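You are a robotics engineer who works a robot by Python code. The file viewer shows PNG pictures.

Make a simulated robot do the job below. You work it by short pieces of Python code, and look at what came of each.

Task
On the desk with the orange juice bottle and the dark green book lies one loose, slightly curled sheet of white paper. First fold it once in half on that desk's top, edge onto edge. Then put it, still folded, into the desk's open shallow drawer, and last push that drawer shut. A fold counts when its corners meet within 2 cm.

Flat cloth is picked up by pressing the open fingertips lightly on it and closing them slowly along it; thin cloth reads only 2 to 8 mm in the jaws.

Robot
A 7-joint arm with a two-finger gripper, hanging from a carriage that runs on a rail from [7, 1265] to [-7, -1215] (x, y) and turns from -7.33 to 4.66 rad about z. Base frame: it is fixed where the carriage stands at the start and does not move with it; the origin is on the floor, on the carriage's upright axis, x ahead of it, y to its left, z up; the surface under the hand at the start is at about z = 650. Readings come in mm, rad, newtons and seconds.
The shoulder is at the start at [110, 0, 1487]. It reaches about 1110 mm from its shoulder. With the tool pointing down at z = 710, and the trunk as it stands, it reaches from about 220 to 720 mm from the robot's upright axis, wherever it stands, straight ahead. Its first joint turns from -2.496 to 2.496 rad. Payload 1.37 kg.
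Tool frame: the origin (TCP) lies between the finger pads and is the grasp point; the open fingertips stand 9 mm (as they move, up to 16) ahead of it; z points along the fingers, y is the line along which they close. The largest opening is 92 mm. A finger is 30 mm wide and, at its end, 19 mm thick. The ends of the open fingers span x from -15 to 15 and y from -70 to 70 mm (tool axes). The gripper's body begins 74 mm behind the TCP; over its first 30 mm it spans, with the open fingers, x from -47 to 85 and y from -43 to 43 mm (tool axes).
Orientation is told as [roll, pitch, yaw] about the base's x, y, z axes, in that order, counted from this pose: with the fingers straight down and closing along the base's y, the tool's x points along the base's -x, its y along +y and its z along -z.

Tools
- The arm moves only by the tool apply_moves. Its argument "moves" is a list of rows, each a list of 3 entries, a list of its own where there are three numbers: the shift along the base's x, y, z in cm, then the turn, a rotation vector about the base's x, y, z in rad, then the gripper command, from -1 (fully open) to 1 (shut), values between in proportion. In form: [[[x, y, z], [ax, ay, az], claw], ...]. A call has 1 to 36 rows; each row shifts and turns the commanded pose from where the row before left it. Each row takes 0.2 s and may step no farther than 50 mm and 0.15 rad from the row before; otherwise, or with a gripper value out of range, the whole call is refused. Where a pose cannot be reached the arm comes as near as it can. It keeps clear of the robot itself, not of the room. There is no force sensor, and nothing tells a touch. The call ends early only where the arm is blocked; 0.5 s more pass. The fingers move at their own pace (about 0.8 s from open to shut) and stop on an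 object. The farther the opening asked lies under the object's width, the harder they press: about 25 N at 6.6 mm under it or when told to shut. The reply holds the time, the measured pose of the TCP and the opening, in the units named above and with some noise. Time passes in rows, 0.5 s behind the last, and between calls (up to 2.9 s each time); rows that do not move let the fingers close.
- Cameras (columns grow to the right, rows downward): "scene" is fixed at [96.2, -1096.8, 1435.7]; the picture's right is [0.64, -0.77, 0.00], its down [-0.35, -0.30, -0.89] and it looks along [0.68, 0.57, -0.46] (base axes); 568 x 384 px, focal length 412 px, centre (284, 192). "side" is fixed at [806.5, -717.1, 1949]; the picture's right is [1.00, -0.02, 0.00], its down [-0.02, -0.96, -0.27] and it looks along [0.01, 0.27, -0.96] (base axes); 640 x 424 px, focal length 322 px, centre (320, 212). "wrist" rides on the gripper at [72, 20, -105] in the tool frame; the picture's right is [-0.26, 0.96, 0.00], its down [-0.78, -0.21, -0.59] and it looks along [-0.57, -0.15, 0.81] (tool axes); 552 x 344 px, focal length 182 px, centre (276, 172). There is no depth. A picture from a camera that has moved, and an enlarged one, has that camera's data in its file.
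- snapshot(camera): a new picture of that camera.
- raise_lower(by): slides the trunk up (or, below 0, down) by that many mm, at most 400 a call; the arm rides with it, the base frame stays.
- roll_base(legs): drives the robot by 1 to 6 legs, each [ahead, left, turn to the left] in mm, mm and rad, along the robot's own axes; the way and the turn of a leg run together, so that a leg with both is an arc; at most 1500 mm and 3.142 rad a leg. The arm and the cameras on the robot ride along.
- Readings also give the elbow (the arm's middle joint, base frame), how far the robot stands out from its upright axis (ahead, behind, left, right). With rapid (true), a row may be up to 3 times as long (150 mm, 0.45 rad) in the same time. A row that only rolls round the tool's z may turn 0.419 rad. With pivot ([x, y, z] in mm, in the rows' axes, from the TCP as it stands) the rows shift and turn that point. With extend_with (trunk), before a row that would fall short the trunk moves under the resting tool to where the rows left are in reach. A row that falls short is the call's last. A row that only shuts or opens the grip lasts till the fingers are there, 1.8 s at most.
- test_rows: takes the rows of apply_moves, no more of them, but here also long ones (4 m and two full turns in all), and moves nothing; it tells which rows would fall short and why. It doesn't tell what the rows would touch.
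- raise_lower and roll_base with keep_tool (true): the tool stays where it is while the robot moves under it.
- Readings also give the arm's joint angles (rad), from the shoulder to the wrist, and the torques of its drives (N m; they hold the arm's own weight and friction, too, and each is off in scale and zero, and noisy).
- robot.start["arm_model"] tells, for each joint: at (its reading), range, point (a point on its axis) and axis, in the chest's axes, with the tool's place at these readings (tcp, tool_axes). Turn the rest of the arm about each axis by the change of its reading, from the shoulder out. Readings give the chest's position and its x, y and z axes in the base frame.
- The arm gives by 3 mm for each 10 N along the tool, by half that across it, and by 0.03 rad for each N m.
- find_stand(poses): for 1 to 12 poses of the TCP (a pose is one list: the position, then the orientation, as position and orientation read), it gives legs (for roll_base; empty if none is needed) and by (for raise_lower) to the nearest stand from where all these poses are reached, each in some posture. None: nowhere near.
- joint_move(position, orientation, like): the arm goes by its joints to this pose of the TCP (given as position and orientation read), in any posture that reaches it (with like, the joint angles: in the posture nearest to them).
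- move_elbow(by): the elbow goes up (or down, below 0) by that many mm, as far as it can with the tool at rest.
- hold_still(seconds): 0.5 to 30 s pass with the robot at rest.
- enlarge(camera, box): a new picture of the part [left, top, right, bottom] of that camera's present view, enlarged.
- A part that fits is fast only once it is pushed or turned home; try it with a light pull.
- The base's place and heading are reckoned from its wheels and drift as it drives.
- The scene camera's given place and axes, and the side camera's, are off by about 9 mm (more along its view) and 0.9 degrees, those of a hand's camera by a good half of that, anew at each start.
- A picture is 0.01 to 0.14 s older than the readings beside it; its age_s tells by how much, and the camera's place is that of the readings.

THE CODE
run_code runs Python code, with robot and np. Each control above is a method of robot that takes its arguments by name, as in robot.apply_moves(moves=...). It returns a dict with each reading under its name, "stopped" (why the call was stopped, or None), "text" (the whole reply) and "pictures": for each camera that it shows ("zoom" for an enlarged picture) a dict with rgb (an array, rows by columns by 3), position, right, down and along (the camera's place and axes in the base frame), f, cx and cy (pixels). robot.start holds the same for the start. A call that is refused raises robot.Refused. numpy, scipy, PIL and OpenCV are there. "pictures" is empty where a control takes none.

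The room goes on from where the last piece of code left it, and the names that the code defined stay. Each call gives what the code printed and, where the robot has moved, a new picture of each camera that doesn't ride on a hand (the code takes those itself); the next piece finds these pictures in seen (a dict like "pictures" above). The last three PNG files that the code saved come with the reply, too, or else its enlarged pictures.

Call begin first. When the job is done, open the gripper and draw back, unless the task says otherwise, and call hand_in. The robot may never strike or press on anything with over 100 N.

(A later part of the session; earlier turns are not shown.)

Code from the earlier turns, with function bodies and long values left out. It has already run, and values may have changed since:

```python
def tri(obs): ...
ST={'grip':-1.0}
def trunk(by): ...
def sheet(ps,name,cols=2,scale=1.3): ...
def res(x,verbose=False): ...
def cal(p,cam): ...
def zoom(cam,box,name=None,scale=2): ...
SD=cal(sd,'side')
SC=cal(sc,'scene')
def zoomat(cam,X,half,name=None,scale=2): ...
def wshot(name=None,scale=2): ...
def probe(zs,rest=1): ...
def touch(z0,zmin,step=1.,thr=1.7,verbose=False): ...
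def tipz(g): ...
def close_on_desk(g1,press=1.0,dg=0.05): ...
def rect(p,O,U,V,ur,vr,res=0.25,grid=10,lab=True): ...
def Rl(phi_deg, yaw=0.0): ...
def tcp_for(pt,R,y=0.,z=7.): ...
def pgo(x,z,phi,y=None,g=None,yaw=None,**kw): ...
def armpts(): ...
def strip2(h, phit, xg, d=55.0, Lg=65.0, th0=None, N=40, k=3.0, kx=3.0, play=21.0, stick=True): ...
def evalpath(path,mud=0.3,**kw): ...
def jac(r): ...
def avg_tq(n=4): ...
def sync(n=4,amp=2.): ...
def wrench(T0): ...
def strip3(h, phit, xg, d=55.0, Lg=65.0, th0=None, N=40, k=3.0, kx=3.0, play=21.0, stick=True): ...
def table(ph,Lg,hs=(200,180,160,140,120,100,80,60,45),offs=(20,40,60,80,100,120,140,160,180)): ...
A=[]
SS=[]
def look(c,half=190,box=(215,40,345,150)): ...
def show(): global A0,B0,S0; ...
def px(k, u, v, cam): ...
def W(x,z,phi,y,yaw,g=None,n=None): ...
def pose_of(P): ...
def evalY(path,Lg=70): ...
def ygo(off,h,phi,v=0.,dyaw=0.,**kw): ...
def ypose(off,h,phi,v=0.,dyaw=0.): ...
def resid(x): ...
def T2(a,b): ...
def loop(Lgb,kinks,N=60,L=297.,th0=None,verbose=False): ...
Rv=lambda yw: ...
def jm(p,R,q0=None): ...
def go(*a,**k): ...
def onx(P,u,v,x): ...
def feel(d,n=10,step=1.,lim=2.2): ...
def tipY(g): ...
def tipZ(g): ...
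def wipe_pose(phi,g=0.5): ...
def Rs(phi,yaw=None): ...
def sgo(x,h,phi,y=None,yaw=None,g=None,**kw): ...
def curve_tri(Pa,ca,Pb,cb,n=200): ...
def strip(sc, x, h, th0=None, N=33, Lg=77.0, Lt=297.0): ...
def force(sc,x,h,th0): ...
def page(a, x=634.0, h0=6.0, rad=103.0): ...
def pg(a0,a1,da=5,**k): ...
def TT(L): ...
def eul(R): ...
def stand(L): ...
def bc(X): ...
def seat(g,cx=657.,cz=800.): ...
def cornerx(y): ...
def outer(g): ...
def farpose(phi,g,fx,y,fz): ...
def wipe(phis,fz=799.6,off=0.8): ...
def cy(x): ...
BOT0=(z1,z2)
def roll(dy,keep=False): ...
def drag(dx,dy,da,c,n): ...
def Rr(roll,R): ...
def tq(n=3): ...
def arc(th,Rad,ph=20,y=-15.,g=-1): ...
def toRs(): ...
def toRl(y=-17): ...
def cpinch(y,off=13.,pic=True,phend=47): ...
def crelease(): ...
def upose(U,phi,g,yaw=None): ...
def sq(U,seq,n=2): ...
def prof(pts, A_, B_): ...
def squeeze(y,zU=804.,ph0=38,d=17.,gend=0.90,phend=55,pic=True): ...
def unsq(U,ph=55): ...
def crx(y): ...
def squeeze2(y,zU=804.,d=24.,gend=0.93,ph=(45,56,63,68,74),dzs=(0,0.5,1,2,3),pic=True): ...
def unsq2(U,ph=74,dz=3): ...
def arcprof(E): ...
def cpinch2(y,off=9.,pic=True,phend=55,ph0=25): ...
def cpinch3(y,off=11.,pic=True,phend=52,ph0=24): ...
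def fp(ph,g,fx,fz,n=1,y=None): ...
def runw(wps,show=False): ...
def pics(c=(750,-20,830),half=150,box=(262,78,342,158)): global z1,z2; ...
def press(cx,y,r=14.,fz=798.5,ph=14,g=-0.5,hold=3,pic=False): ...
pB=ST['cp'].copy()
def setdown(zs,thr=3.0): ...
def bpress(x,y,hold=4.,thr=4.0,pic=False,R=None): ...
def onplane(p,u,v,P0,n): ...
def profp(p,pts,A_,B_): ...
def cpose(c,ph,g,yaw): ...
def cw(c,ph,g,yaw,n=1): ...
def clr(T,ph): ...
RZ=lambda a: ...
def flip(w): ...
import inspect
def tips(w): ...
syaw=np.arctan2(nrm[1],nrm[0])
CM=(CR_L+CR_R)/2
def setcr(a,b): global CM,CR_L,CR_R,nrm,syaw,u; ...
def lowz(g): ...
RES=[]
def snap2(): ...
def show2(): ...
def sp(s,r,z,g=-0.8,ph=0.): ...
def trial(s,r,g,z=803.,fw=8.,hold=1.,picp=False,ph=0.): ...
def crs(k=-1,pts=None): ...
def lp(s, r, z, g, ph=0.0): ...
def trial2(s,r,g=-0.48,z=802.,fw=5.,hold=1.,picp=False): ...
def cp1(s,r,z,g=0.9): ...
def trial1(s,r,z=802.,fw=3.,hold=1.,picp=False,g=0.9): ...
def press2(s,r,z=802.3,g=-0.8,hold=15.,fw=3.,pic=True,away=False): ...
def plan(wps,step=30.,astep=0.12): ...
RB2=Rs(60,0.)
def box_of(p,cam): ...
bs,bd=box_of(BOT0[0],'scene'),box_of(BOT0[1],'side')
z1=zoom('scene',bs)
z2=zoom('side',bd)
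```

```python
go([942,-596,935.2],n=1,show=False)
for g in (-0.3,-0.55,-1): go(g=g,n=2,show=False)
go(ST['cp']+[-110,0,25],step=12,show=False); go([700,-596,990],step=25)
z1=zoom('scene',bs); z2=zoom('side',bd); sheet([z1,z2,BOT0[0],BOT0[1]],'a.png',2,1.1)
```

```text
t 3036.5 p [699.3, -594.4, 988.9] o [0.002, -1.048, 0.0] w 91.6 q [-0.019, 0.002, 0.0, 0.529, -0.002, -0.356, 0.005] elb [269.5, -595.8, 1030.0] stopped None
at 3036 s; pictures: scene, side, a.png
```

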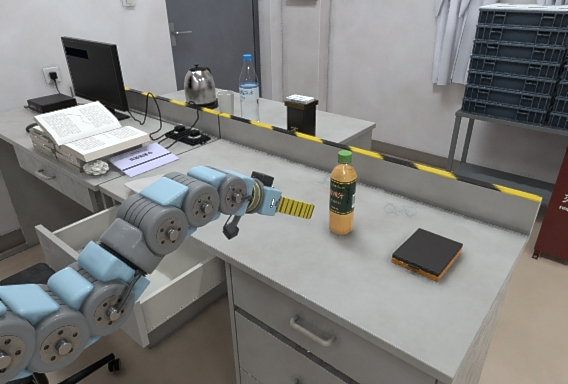

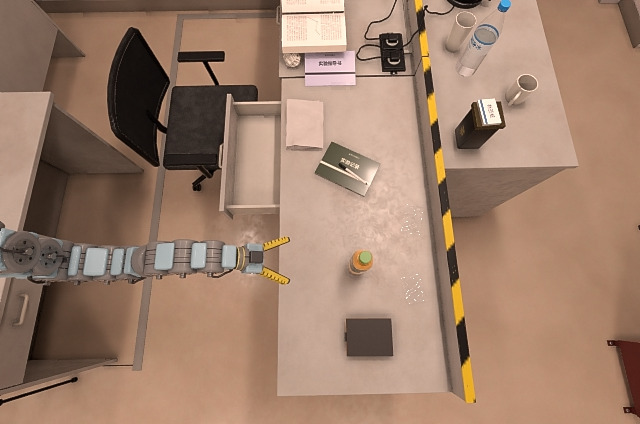

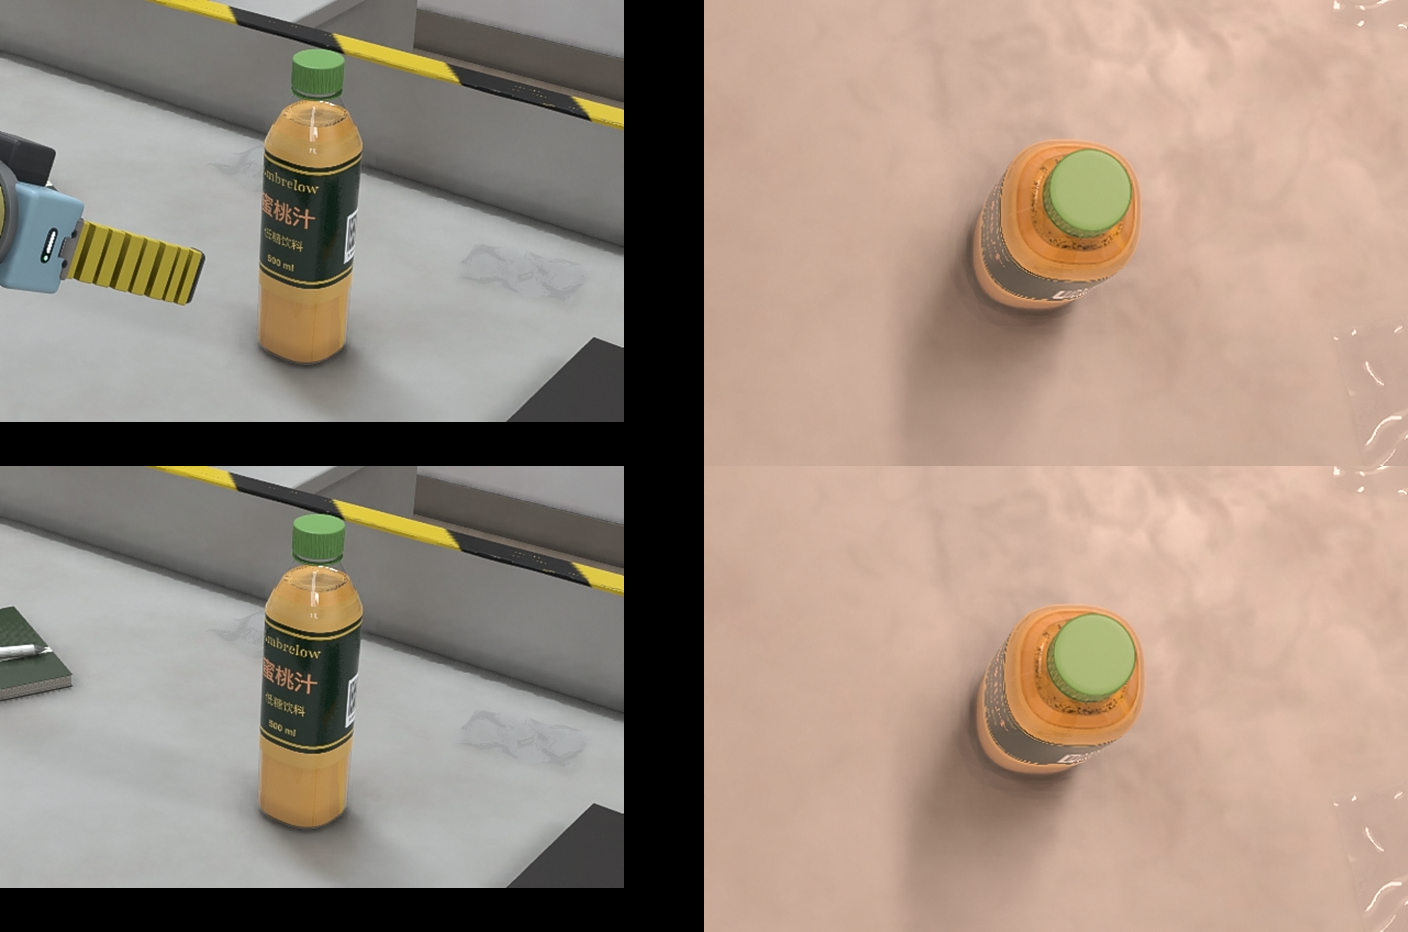

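```python
go([600,-596,1000],step=25,show=False)
roll(560); sync()
DY=-0.01
toRl(-32)
pics((770,-30,815),110,(275,92,330,156))
```

```text
t 3040.9 p [603.8, -29.3, 1000.8] o [0.0, -1.05, 0.011] w 91.6 q [-0.012, -0.093, 0.003, 0.62, 0.003, -0.382, 0.003] elb [178.6, -37.6, 1025.4] stopped None
[-1.7, -38.2, -0.003] [-0.9, -35.4, 1459.7] None
sync [ 0.1  -1.2  -0.15] [0.51  0.765 0.357] [-0.    -0.     0.002]
like [-0.04 -0.12 -0.01  0.63 -0.04 -0.4   1.59] 0.0
t 3049.1 p [570.2, -32.3, 974.9] o [0.959, 0.002, -1.581] w 39.6 q [-0.04, -0.117, -0.042, 0.634, -0.065, -0.407, 1.543] elb [155.4, -22.3, 1020.7] stopped None
sync [ 0.275  1.175 -0.475] [0.148 1.223 0.432] [ 0. -0. -0.]
at 3052 s; pictures: scene, side, z1.png, z2.png
```

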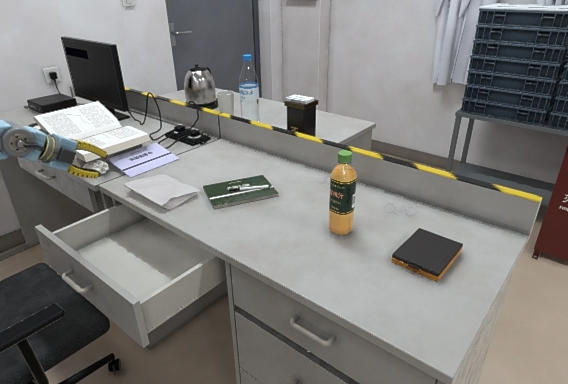

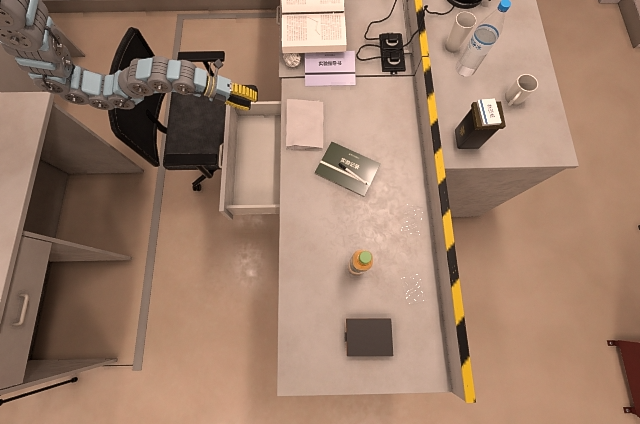

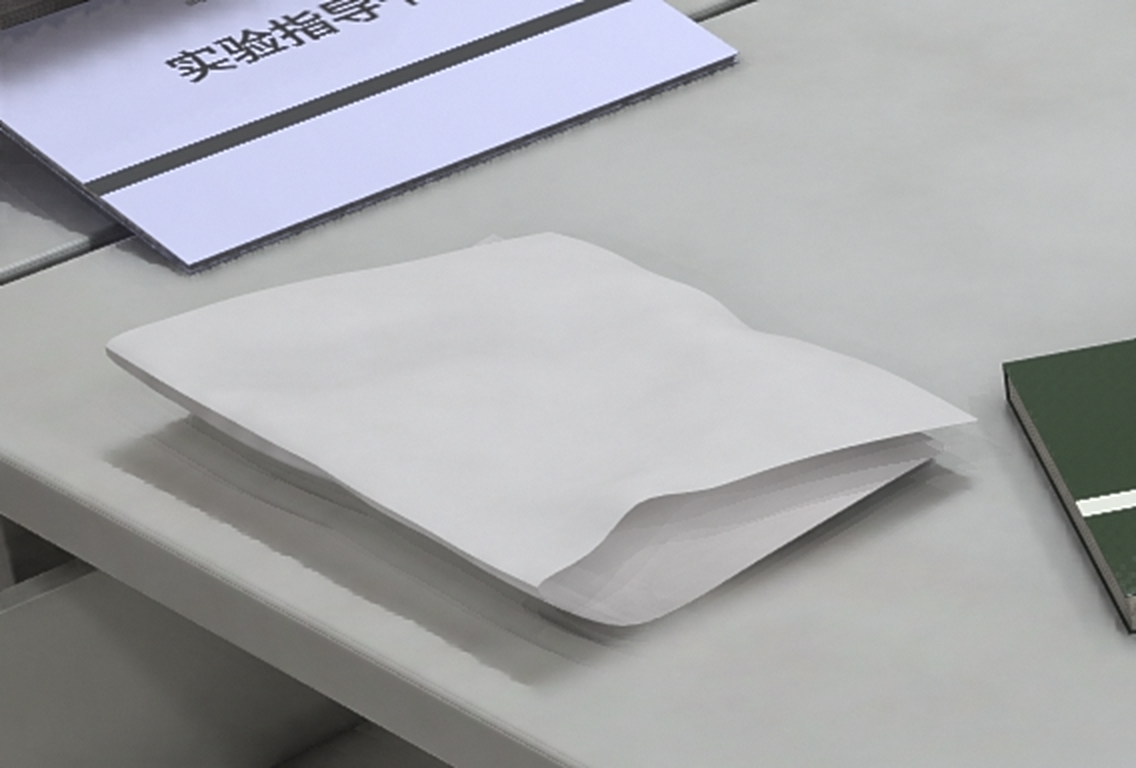

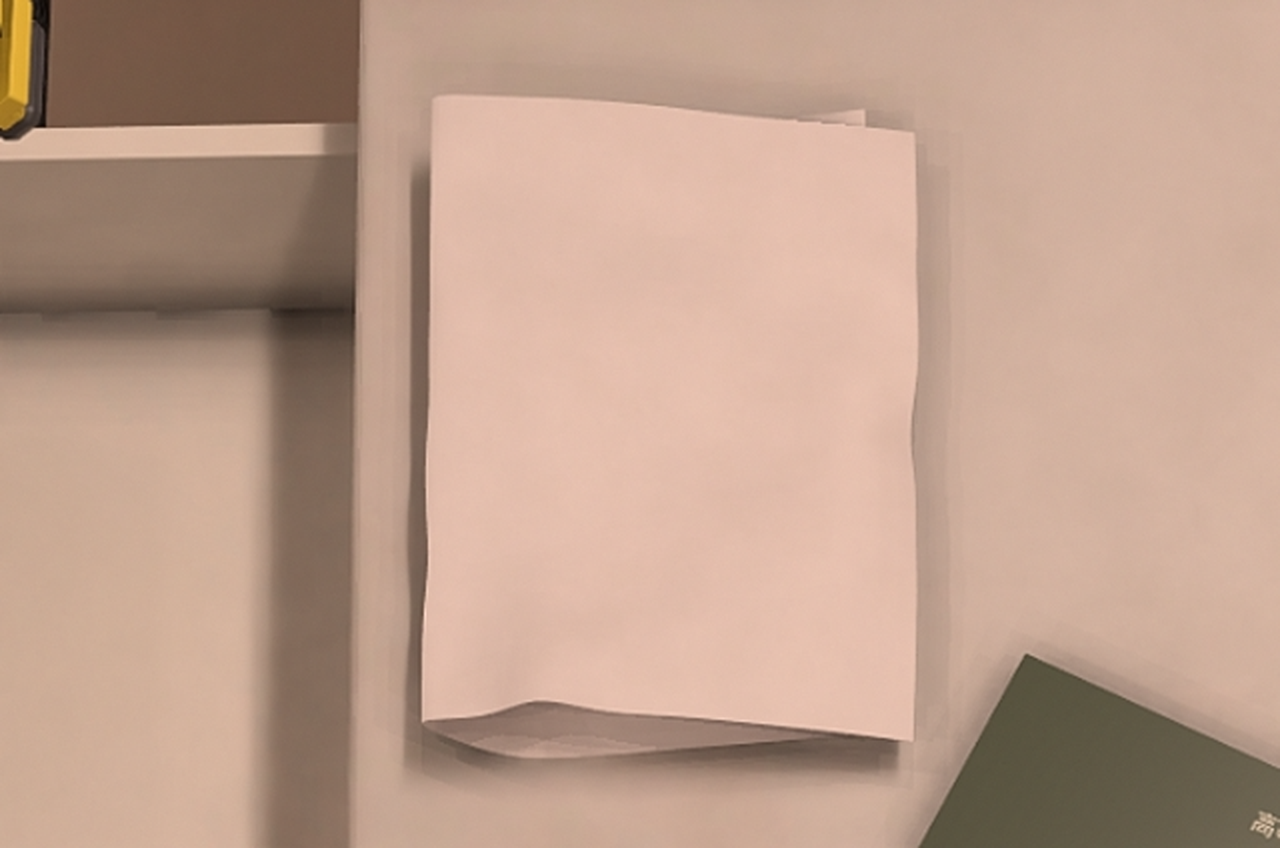

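```python
YS=-32.; SY=-0.014
print(tips(cw([706,YS,825.5],56,0.42,SY)))
runw([cw([640,YS,880],56,0.42,SY,None),cw([668,YS,832],56,0.42,SY,4),cw([680,YS,827],56,0.42,SY,2)],show=True)
look((710,-32,820),90,(262,98,325,152))
t0=np.array(ST['r']['joint torques'])
runw([cw([695,YS,826],56,0.42,SY,4),cw([706,YS,825.8],56,0.42,SY,4)],show=True)
print((np.array(ST['r']['joint torques'])-t0).round(2))
look((710,-32,820),90,(262,98,325,152)); show()
```

```text
[array([714.4, -32.1, 838. ]), array([697.6, -31.9, 813. ]), array([722.2, -32.2, 845.6]), array([693.5, -31.8, 803. ])]
t 3054.2 p [669.1, -33.2, 833.1] o [0.974, -0.005, -1.582] w 28.0 q [0.016, -0.016, -0.028, 0.417, -0.045, -0.215, 1.55] elb [231.5, -27.1, 981.9] stopped None
t 3056.0 p [693.1, -32.2, 834.0] o [0.972, -0.004, -1.581] w 28.0 q [0.024, 0.009, -0.031, 0.396, -0.045, -0.213, 1.543] elb [259.1, -24.6, 985.8] stopped None
[ 0.52  2.19  0.44 -2.9  -0.26 -0.62  0.04]
at 3056 s; pictures: scene, side, a.png, b.png, c.png
```

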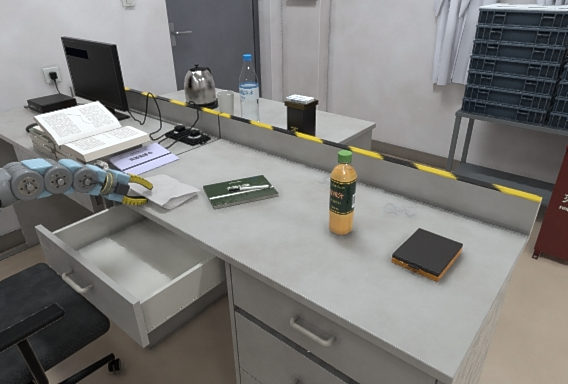

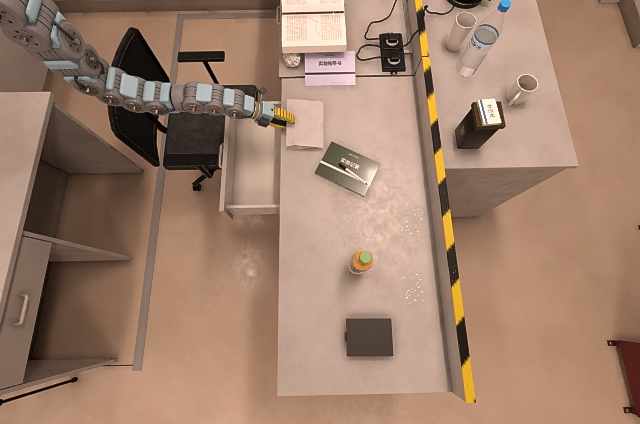

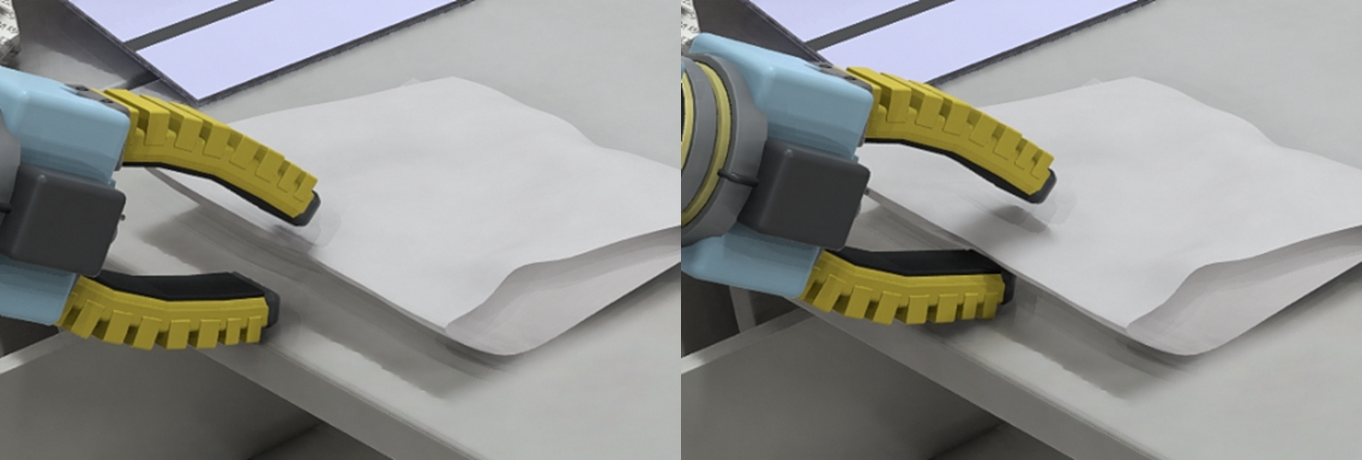

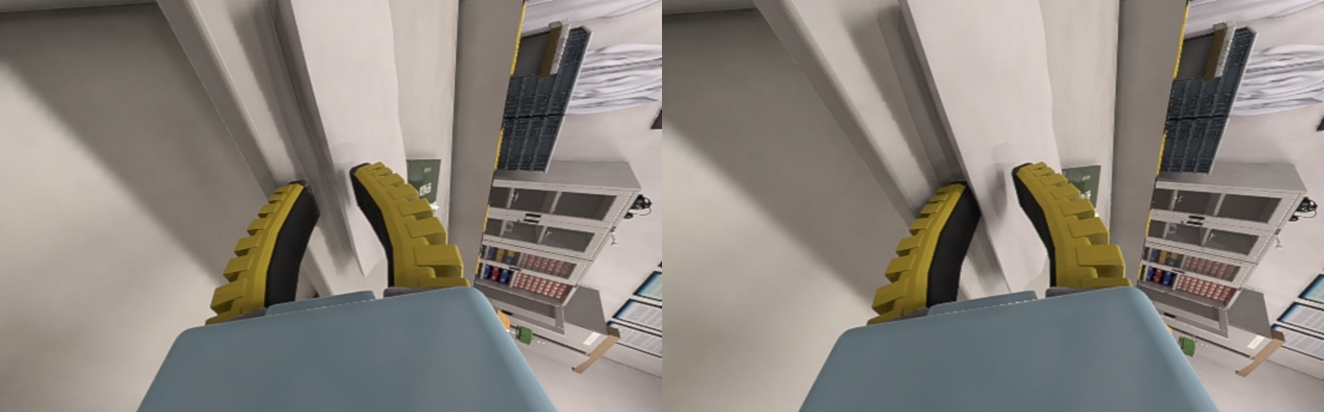

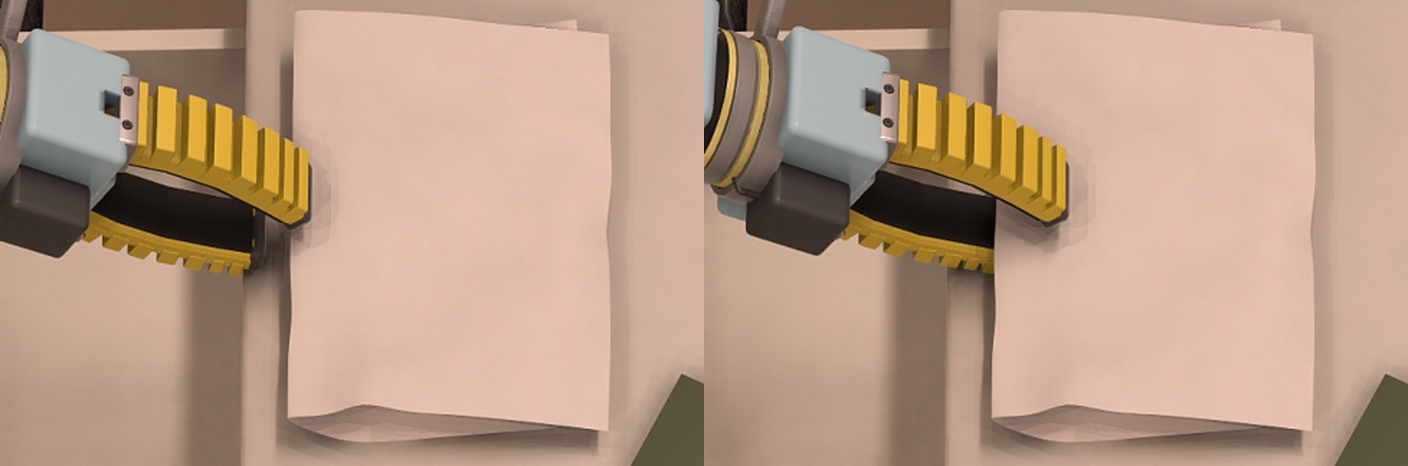

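```python
runw([cw([708,YS,825.5],56,0.56,SY,2),cw([709,YS,824],56,0.7,SY,2),cw([709,YS,823.5],56,0.82,SY,2),cw([709,YS,823.5],56,0.91,SY,2),cw([709,YS,823.5],56,0.91,SY,1)],show=True)
look((750,-32,820),110,(268,95,335,155))
runw([cw([705,YS,850],58,0.91,SY,4),cw([690,YS,910],62,0.91,SY,6)],show=True)
look((740,-32,870),120,(262,80,340,155)); show()
```

```text
t 3058.1 p [702.0, -33.8, 827.7] o [0.976, -0.004, -1.58] w 5.7 q [0.028, 0.019, -0.033, 0.382, -0.047, -0.202, 1.541] elb [266.8, -24.6, 982.8] stopped None
t 3060.6 p [683.3, -32.5, 914.5] o [1.084, -0.004, -1.586] w 5.7 q [0.012, -0.024, -0.045, 0.475, -0.058, -0.246, 1.529] elb [233.9, -19.6, 997.0] stopped None
at 3061 s; pictures: scene, side, a.png, b.png, c.png
```

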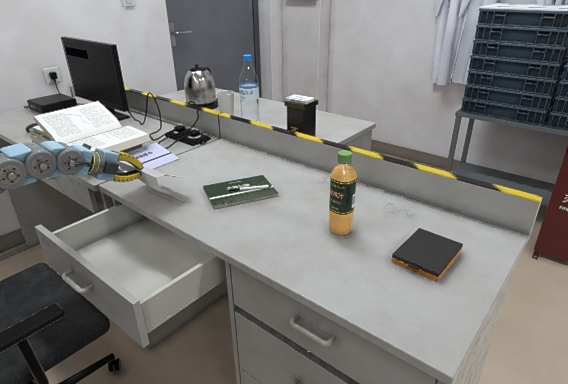

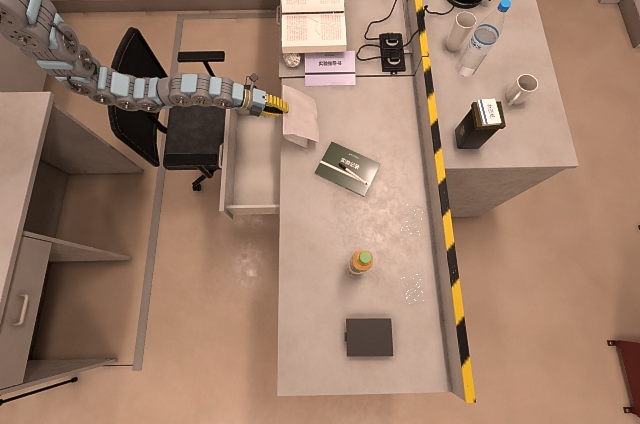

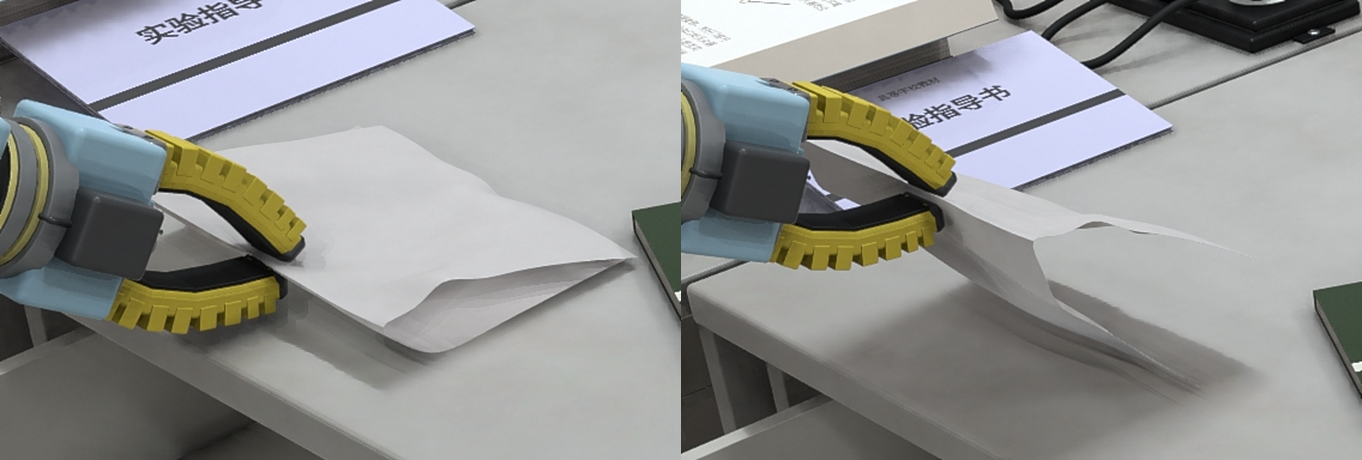

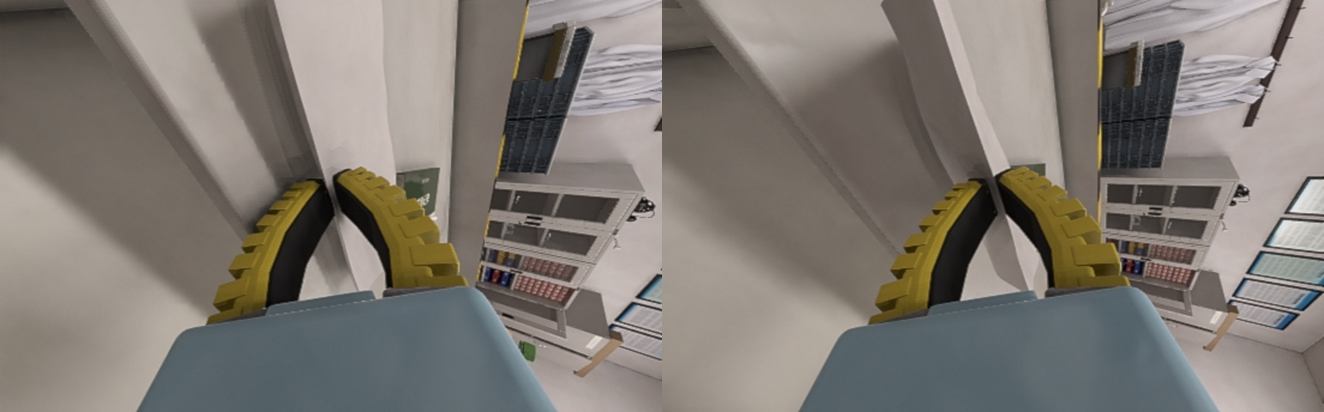

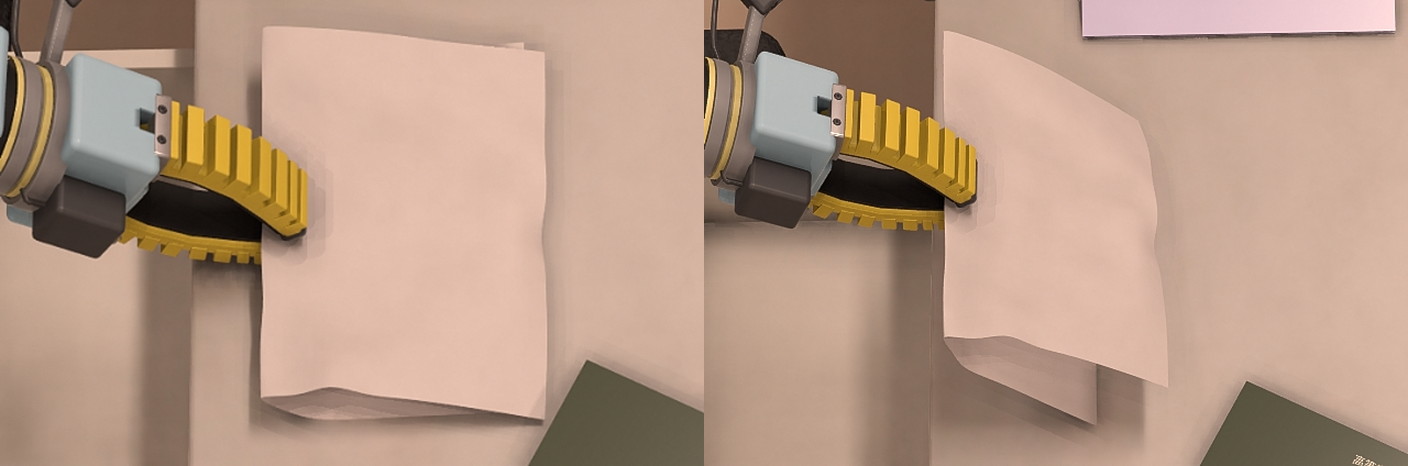

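```python
a,b=A0[1],S0[1]
for pa,pb in [((1258-681,260),(1168-704,386)),((1165-681,367),(1097-704,423)),((1033-681,240),(944-704,338))]:
    print(tri([(a,pa[0]/1.2,pa[1]/1.2),(b,pb[0]/1.1,pb[1]/1.1)]))
YD=-75.
PATH=[((520,880),58),((520,805),57),((578,772),58),((635,748),58),((622,714),52),((616,692),46),((614,680),44)]
for T,ph in PATH: print(T,ph,clr((T[0],T[1]),ph) if True else '')
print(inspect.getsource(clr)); print(ST['r']['chest position'],ST['r']['elbow'])
```

```text
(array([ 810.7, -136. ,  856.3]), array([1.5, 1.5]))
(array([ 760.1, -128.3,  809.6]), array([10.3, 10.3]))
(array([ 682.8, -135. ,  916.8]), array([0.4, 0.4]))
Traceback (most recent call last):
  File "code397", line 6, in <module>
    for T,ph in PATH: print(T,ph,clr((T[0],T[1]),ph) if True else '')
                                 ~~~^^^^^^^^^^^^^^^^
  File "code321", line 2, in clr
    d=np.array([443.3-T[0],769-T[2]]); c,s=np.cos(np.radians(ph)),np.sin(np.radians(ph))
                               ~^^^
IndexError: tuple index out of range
at 3061 s; pictures: none, as the robot has not moved
```

```python
for T,ph in PATH: print(T,ph,clr((T[0],0,T[1]),ph))
runw([cw([600,-55,918],60,0.91,SY,8),cw([525,YD,905],58,0.91,SY,8)],show=True)
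r=trunk(-75)
print(r['elbow'],r['stopped'])
look((580,-75,850),150,(215,80,320,160)); show()
```

```text
(520, 880) 58 (np.float64(-134.8), np.float64(-6.2))
(520, 805) 57 (np.float64(-72.0), np.float64(-44.7))
(578, 772) 58 (np.float64(-73.9), np.float64(-112.6))
(635, 748) 58 (np.float64(-83.8), np.float64(-173.7))
(622, 714) 52 (np.float64(-66.7), np.float64(-174.7))
(616, 692) 46 (np.float64(-64.6), np.float64(-177.7))
(614, 680) 44 (np.float64(-61.0), np.float64(-182.6))
t 3065.1 p [517.6, -76.9, 910.8] o [1.013, -0.005, -1.584] w 5.7 q [0.187, -0.175, 0.094, 0.593, 0.208, -0.274, 1.522] elb [80.5, -60.5, 1007.8] stopped None
t 3066.7 p [517.2, -76.7, 911.3] o [1.013, -0.005, -1.584] w 5.7 q [0.234, -0.176, 0.108, 0.635, 0.23, -0.326, 1.539] elb [84.9, -66.3, 979.1] stopped None
[0.4, -36.5, 1417.3] [-331.0, 250.0]
[84.9, -66.3, 979.1] None
at 3067 s; pictures: scene, side, a.png, b.png, c.png
```

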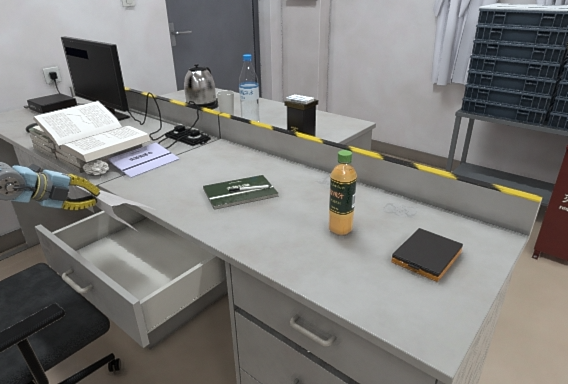

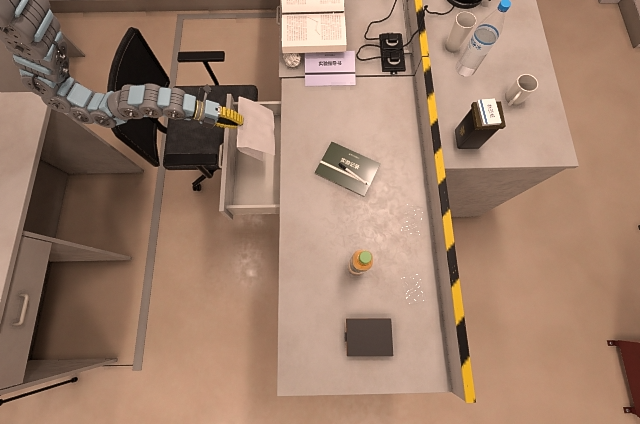

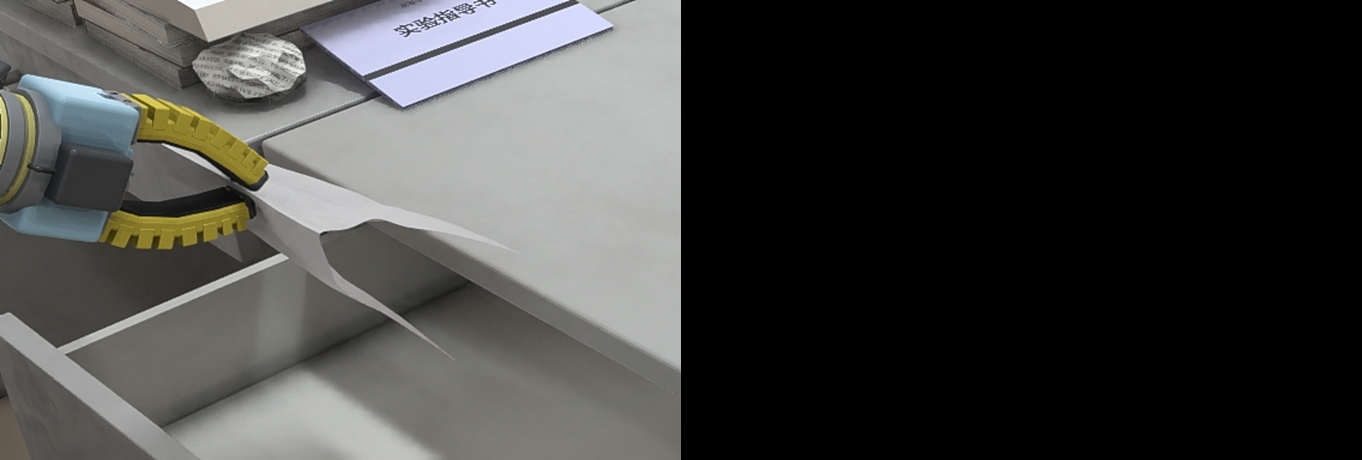

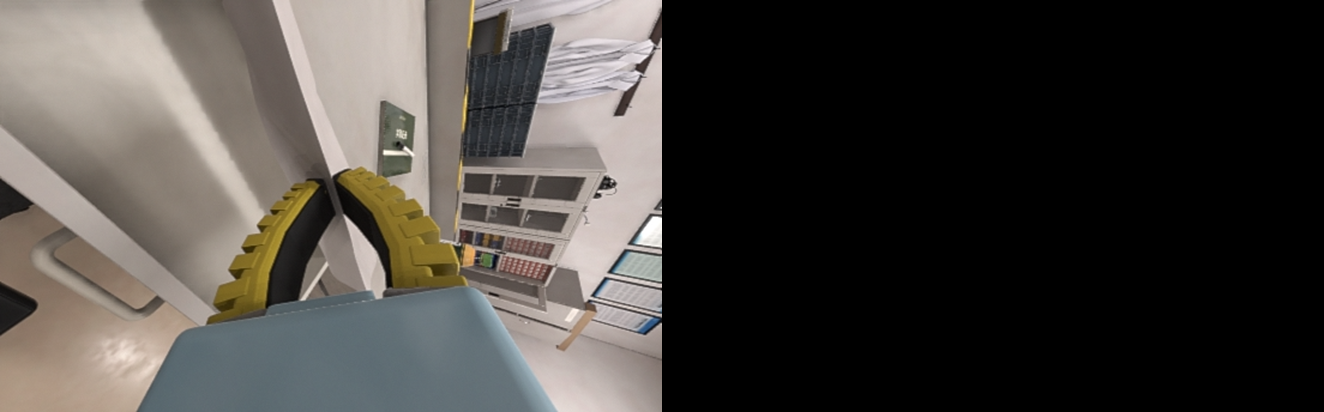

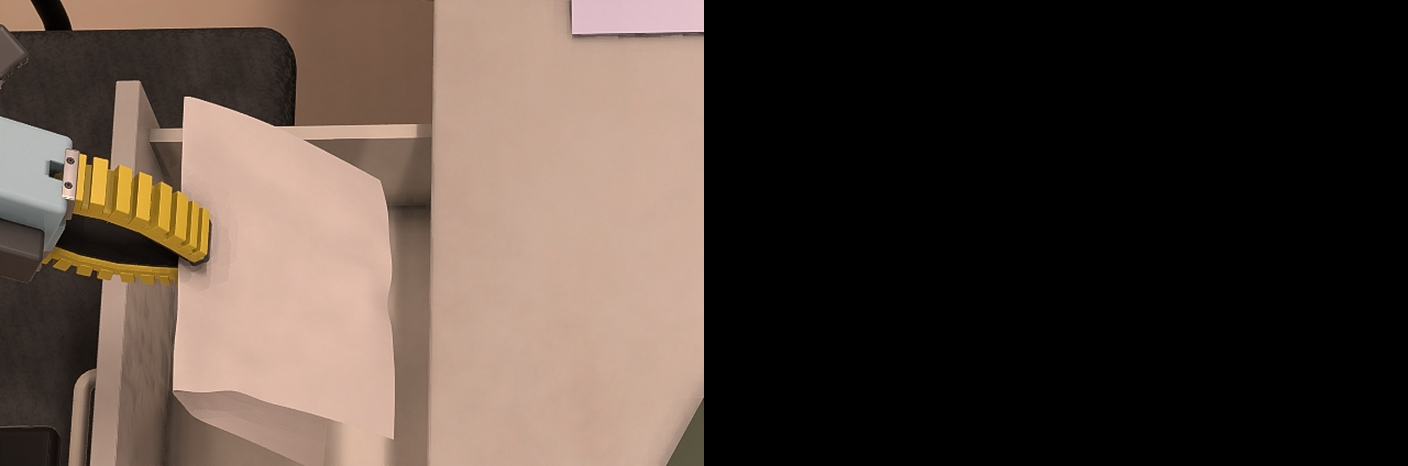

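```python
runw([cw([540,-60,925],58,0.91,SY,3),cw([640,-30,930],62,0.91,SY,8)])
trunk(42); 
YS=-22.
runw([cw([750,YS,915],64,0.91,SY,8),cw([752,YS,892],64,0.91,SY,3),cw([727,YS,860],61,0.91,SY,5),cw([709,YS,836],58,0.91,SY,4),cw([703,YS,825],56,0.91,SY,3)],show=True)
look((750,-22,820),110,(268,92,335,152))
runw([cw([703,YS,825],56,0.8,SY,2),cw([703,YS,825.5],56,0.62,SY,2),cw([701,YS,826.5],56,0.42,SY,2),cw([685,YS,827],56,0.42,SY,5),cw([660,YS,830],56,0.42,SY,4),cw([620,YS,880],56,0.42,SY,3)],show=True)
robot.hold_still(seconds=1)
look((750,-22,820),110,(268,92,335,152)); show()
```

```text
would fall short: row 2, 3 (row 2: joint 4 at its end (1 is at the shoulder); short by 4.0 mm and 0.0 rad; another posture of the arm reaches the last pose; with extend_with the robot looks for a place from which the rows are in reach)
Traceback (most recent call last):
  File "code399", line 1, in <module>
    runw([cw([540,-60,925],58,0.91,SY,3),cw([640,-30,930],62,0.91,SY,8)])
    ~~~~^^^^^^^^^^^^^^^^^^^^^^^^^^^^^^^^^^^^^^^^^^^^^^^^^^^^^^^^^^^^^^^^^
  File "code288", line 7, in runw
    if not t.startswith('every'): print(t); raise RuntimeError
                                            ^^^^^^^^^^^^^^^^^^
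RuntimeError
at 3067 s; pictures: scene, side
```

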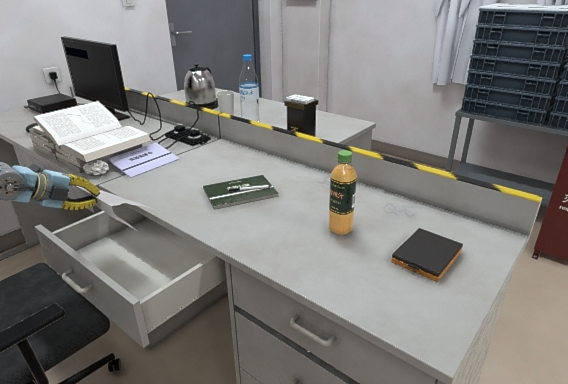

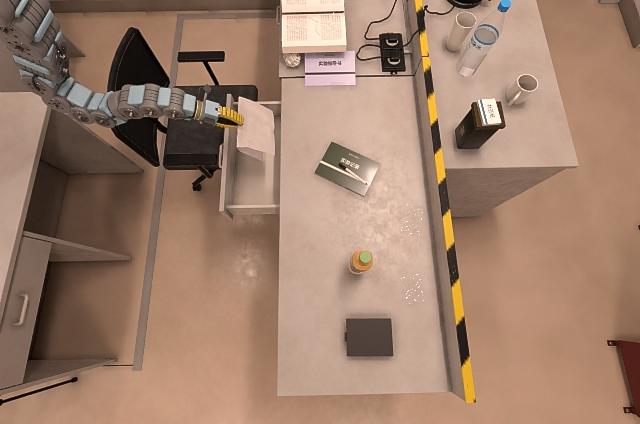

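```python
trunk(42); sync()
runw([cw([540,-60,925],58,0.91,SY,3),cw([640,-30,930],62,0.91,SY,8)])
YS=-22.
runw([cw([750,YS,915],64,0.91,SY,8),cw([752,YS,892],64,0.91,SY,3),cw([727,YS,860],61,0.91,SY,5),cw([709,YS,836],58,0.91,SY,4),cw([703,YS,825],56,0.91,SY,3)],show=True)
look((750,-22,820),110,(268,92,335,152))
runw([cw([703,YS,825],56,0.8,SY,2),cw([703,YS,825.5],56,0.62,SY,2),cw([701,YS,826.5],56,0.42,SY,2),cw([685,YS,827],56,0.42,SY,5),cw([660,YS,830],56,0.42,SY,4),cw([620,YS,880],56,0.42,SY,3)],show=True)
robot.hold_still(seconds=1)
look((750,-22,820),110,(268,92,335,152)); show()
```

```text
t 3068.1 p [517.2, -76.7, 910.8] o [1.013, -0.005, -1.584] w 5.7 q [0.188, -0.175, 0.101, 0.597, 0.208, -0.279, 1.538] elb [81.6, -64.6, 1005.7] stopped None
[-0.2, -35.9, 1454.4] [-373.0, 208.0]
sync [ 0.675  0.425 -0.825] [0.835 0.192 0.432] [-0.     0.002 -0.001]
t 3079.2 p [696.3, -21.1, 829.4] o [0.977, 0.003, -1.586] w 5.7 q [0.002, 0.012, -0.04, 0.389, -0.098, -0.204, 1.595] elb [260.0, -16.1, 986.2] stopped None
t 3083.6 p [610.8, -21.7, 888.4] o [0.981, 0.007, -1.586] w 27.7 q [-0.035, -0.082, -0.045, 0.524, -0.089, -0.288, 1.574] elb [175.2, -16.9, 993.7] stopped None
at 3085 s; pictures: scene, side, a.png, b.png, c.png
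```

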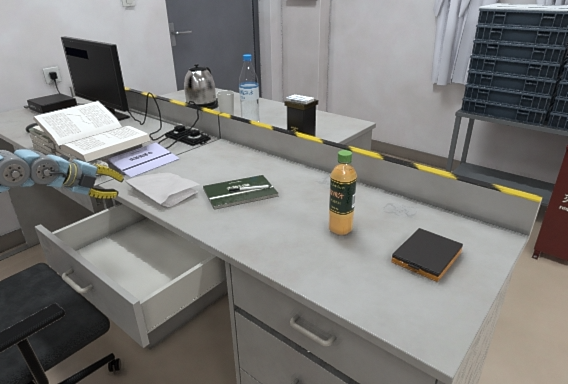

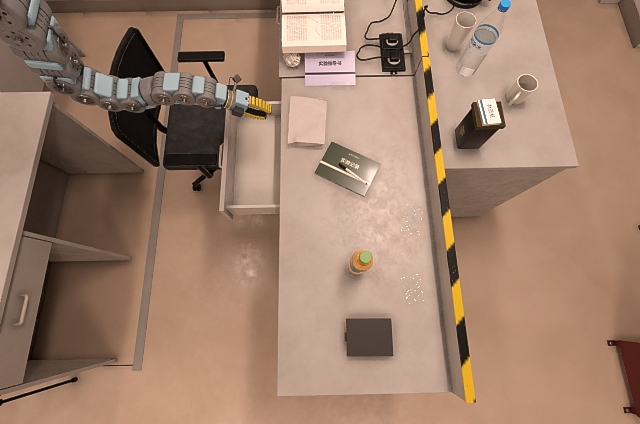

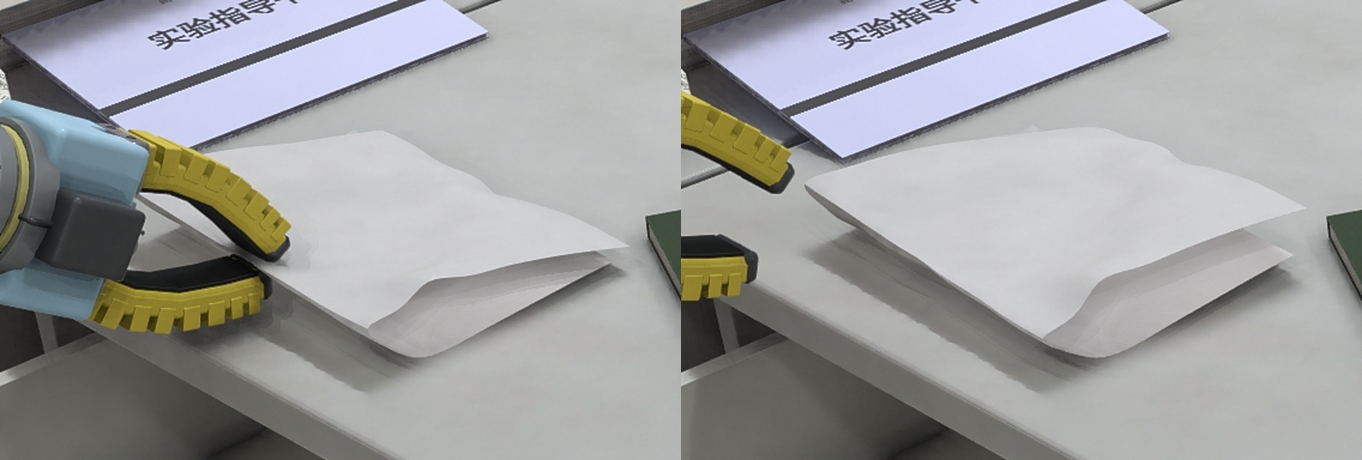

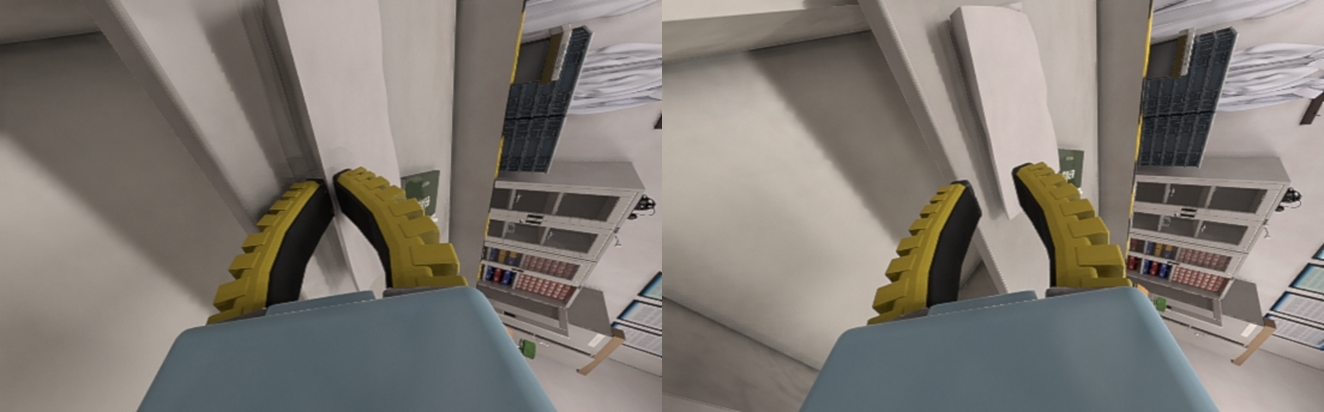

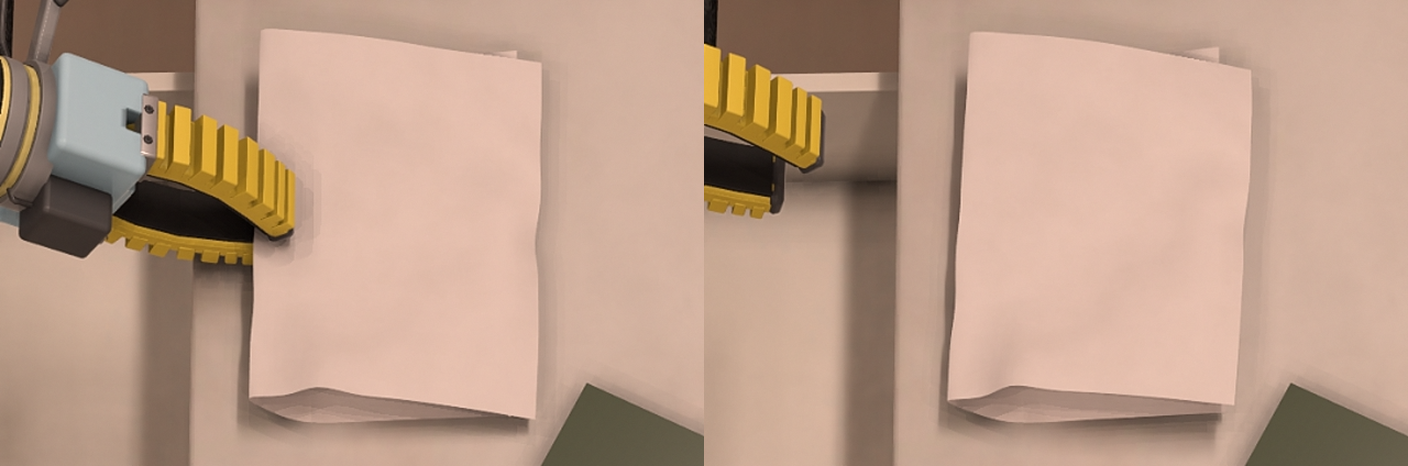

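```python
a,b=A0[1],S0[1]
q=[tri([(a,pa[0]/1.2,pa[1]/1.2),(b,pb[0]/1.1,pb[1]/1.1)])[0] for pa,pb in [((1042-681,337),(948-704,399)),((804-681,186),(970-704,33)),((1307-681,208),(1235-704,405))]]; print(q)
setcr(q[0],q[1]); print(syaw,CM)
toRs()
def snap2():
    a=zoomat('scene',[770,-22,820],105); b=zoom('side',(279,92,333,153)); RES.append((a,b)); A.append(a); SS.append(b)
press2(0,20,hold=5.,away=True); show2()
```

```text
[array([ 690.1, -121.7,  823. ]), array([701.8,  83.5, 830.3]), array([ 832.7, -134.4,  833.9])]
-0.05695587608665405 [695.95 -19.1 ]
like [-0.11 -0.12 -0.02  0.64 -0.11 -0.42  0.07] 0.01
t 3089.6 p [570.8, -17.1, 980.9] o [-0.001, -0.965, -0.008] w 91.5 q [-0.101, -0.115, -0.007, 0.639, -0.098, -0.415, 0.08] elb [158.5, -30.4, 1022.2] stopped None
sync [-0.975  0.5   -1.   ] [0.286 0.418 0.696] [0.001 0.001 0.   ]
at 3107 s; pictures: scene, side, a.png, c.png
```

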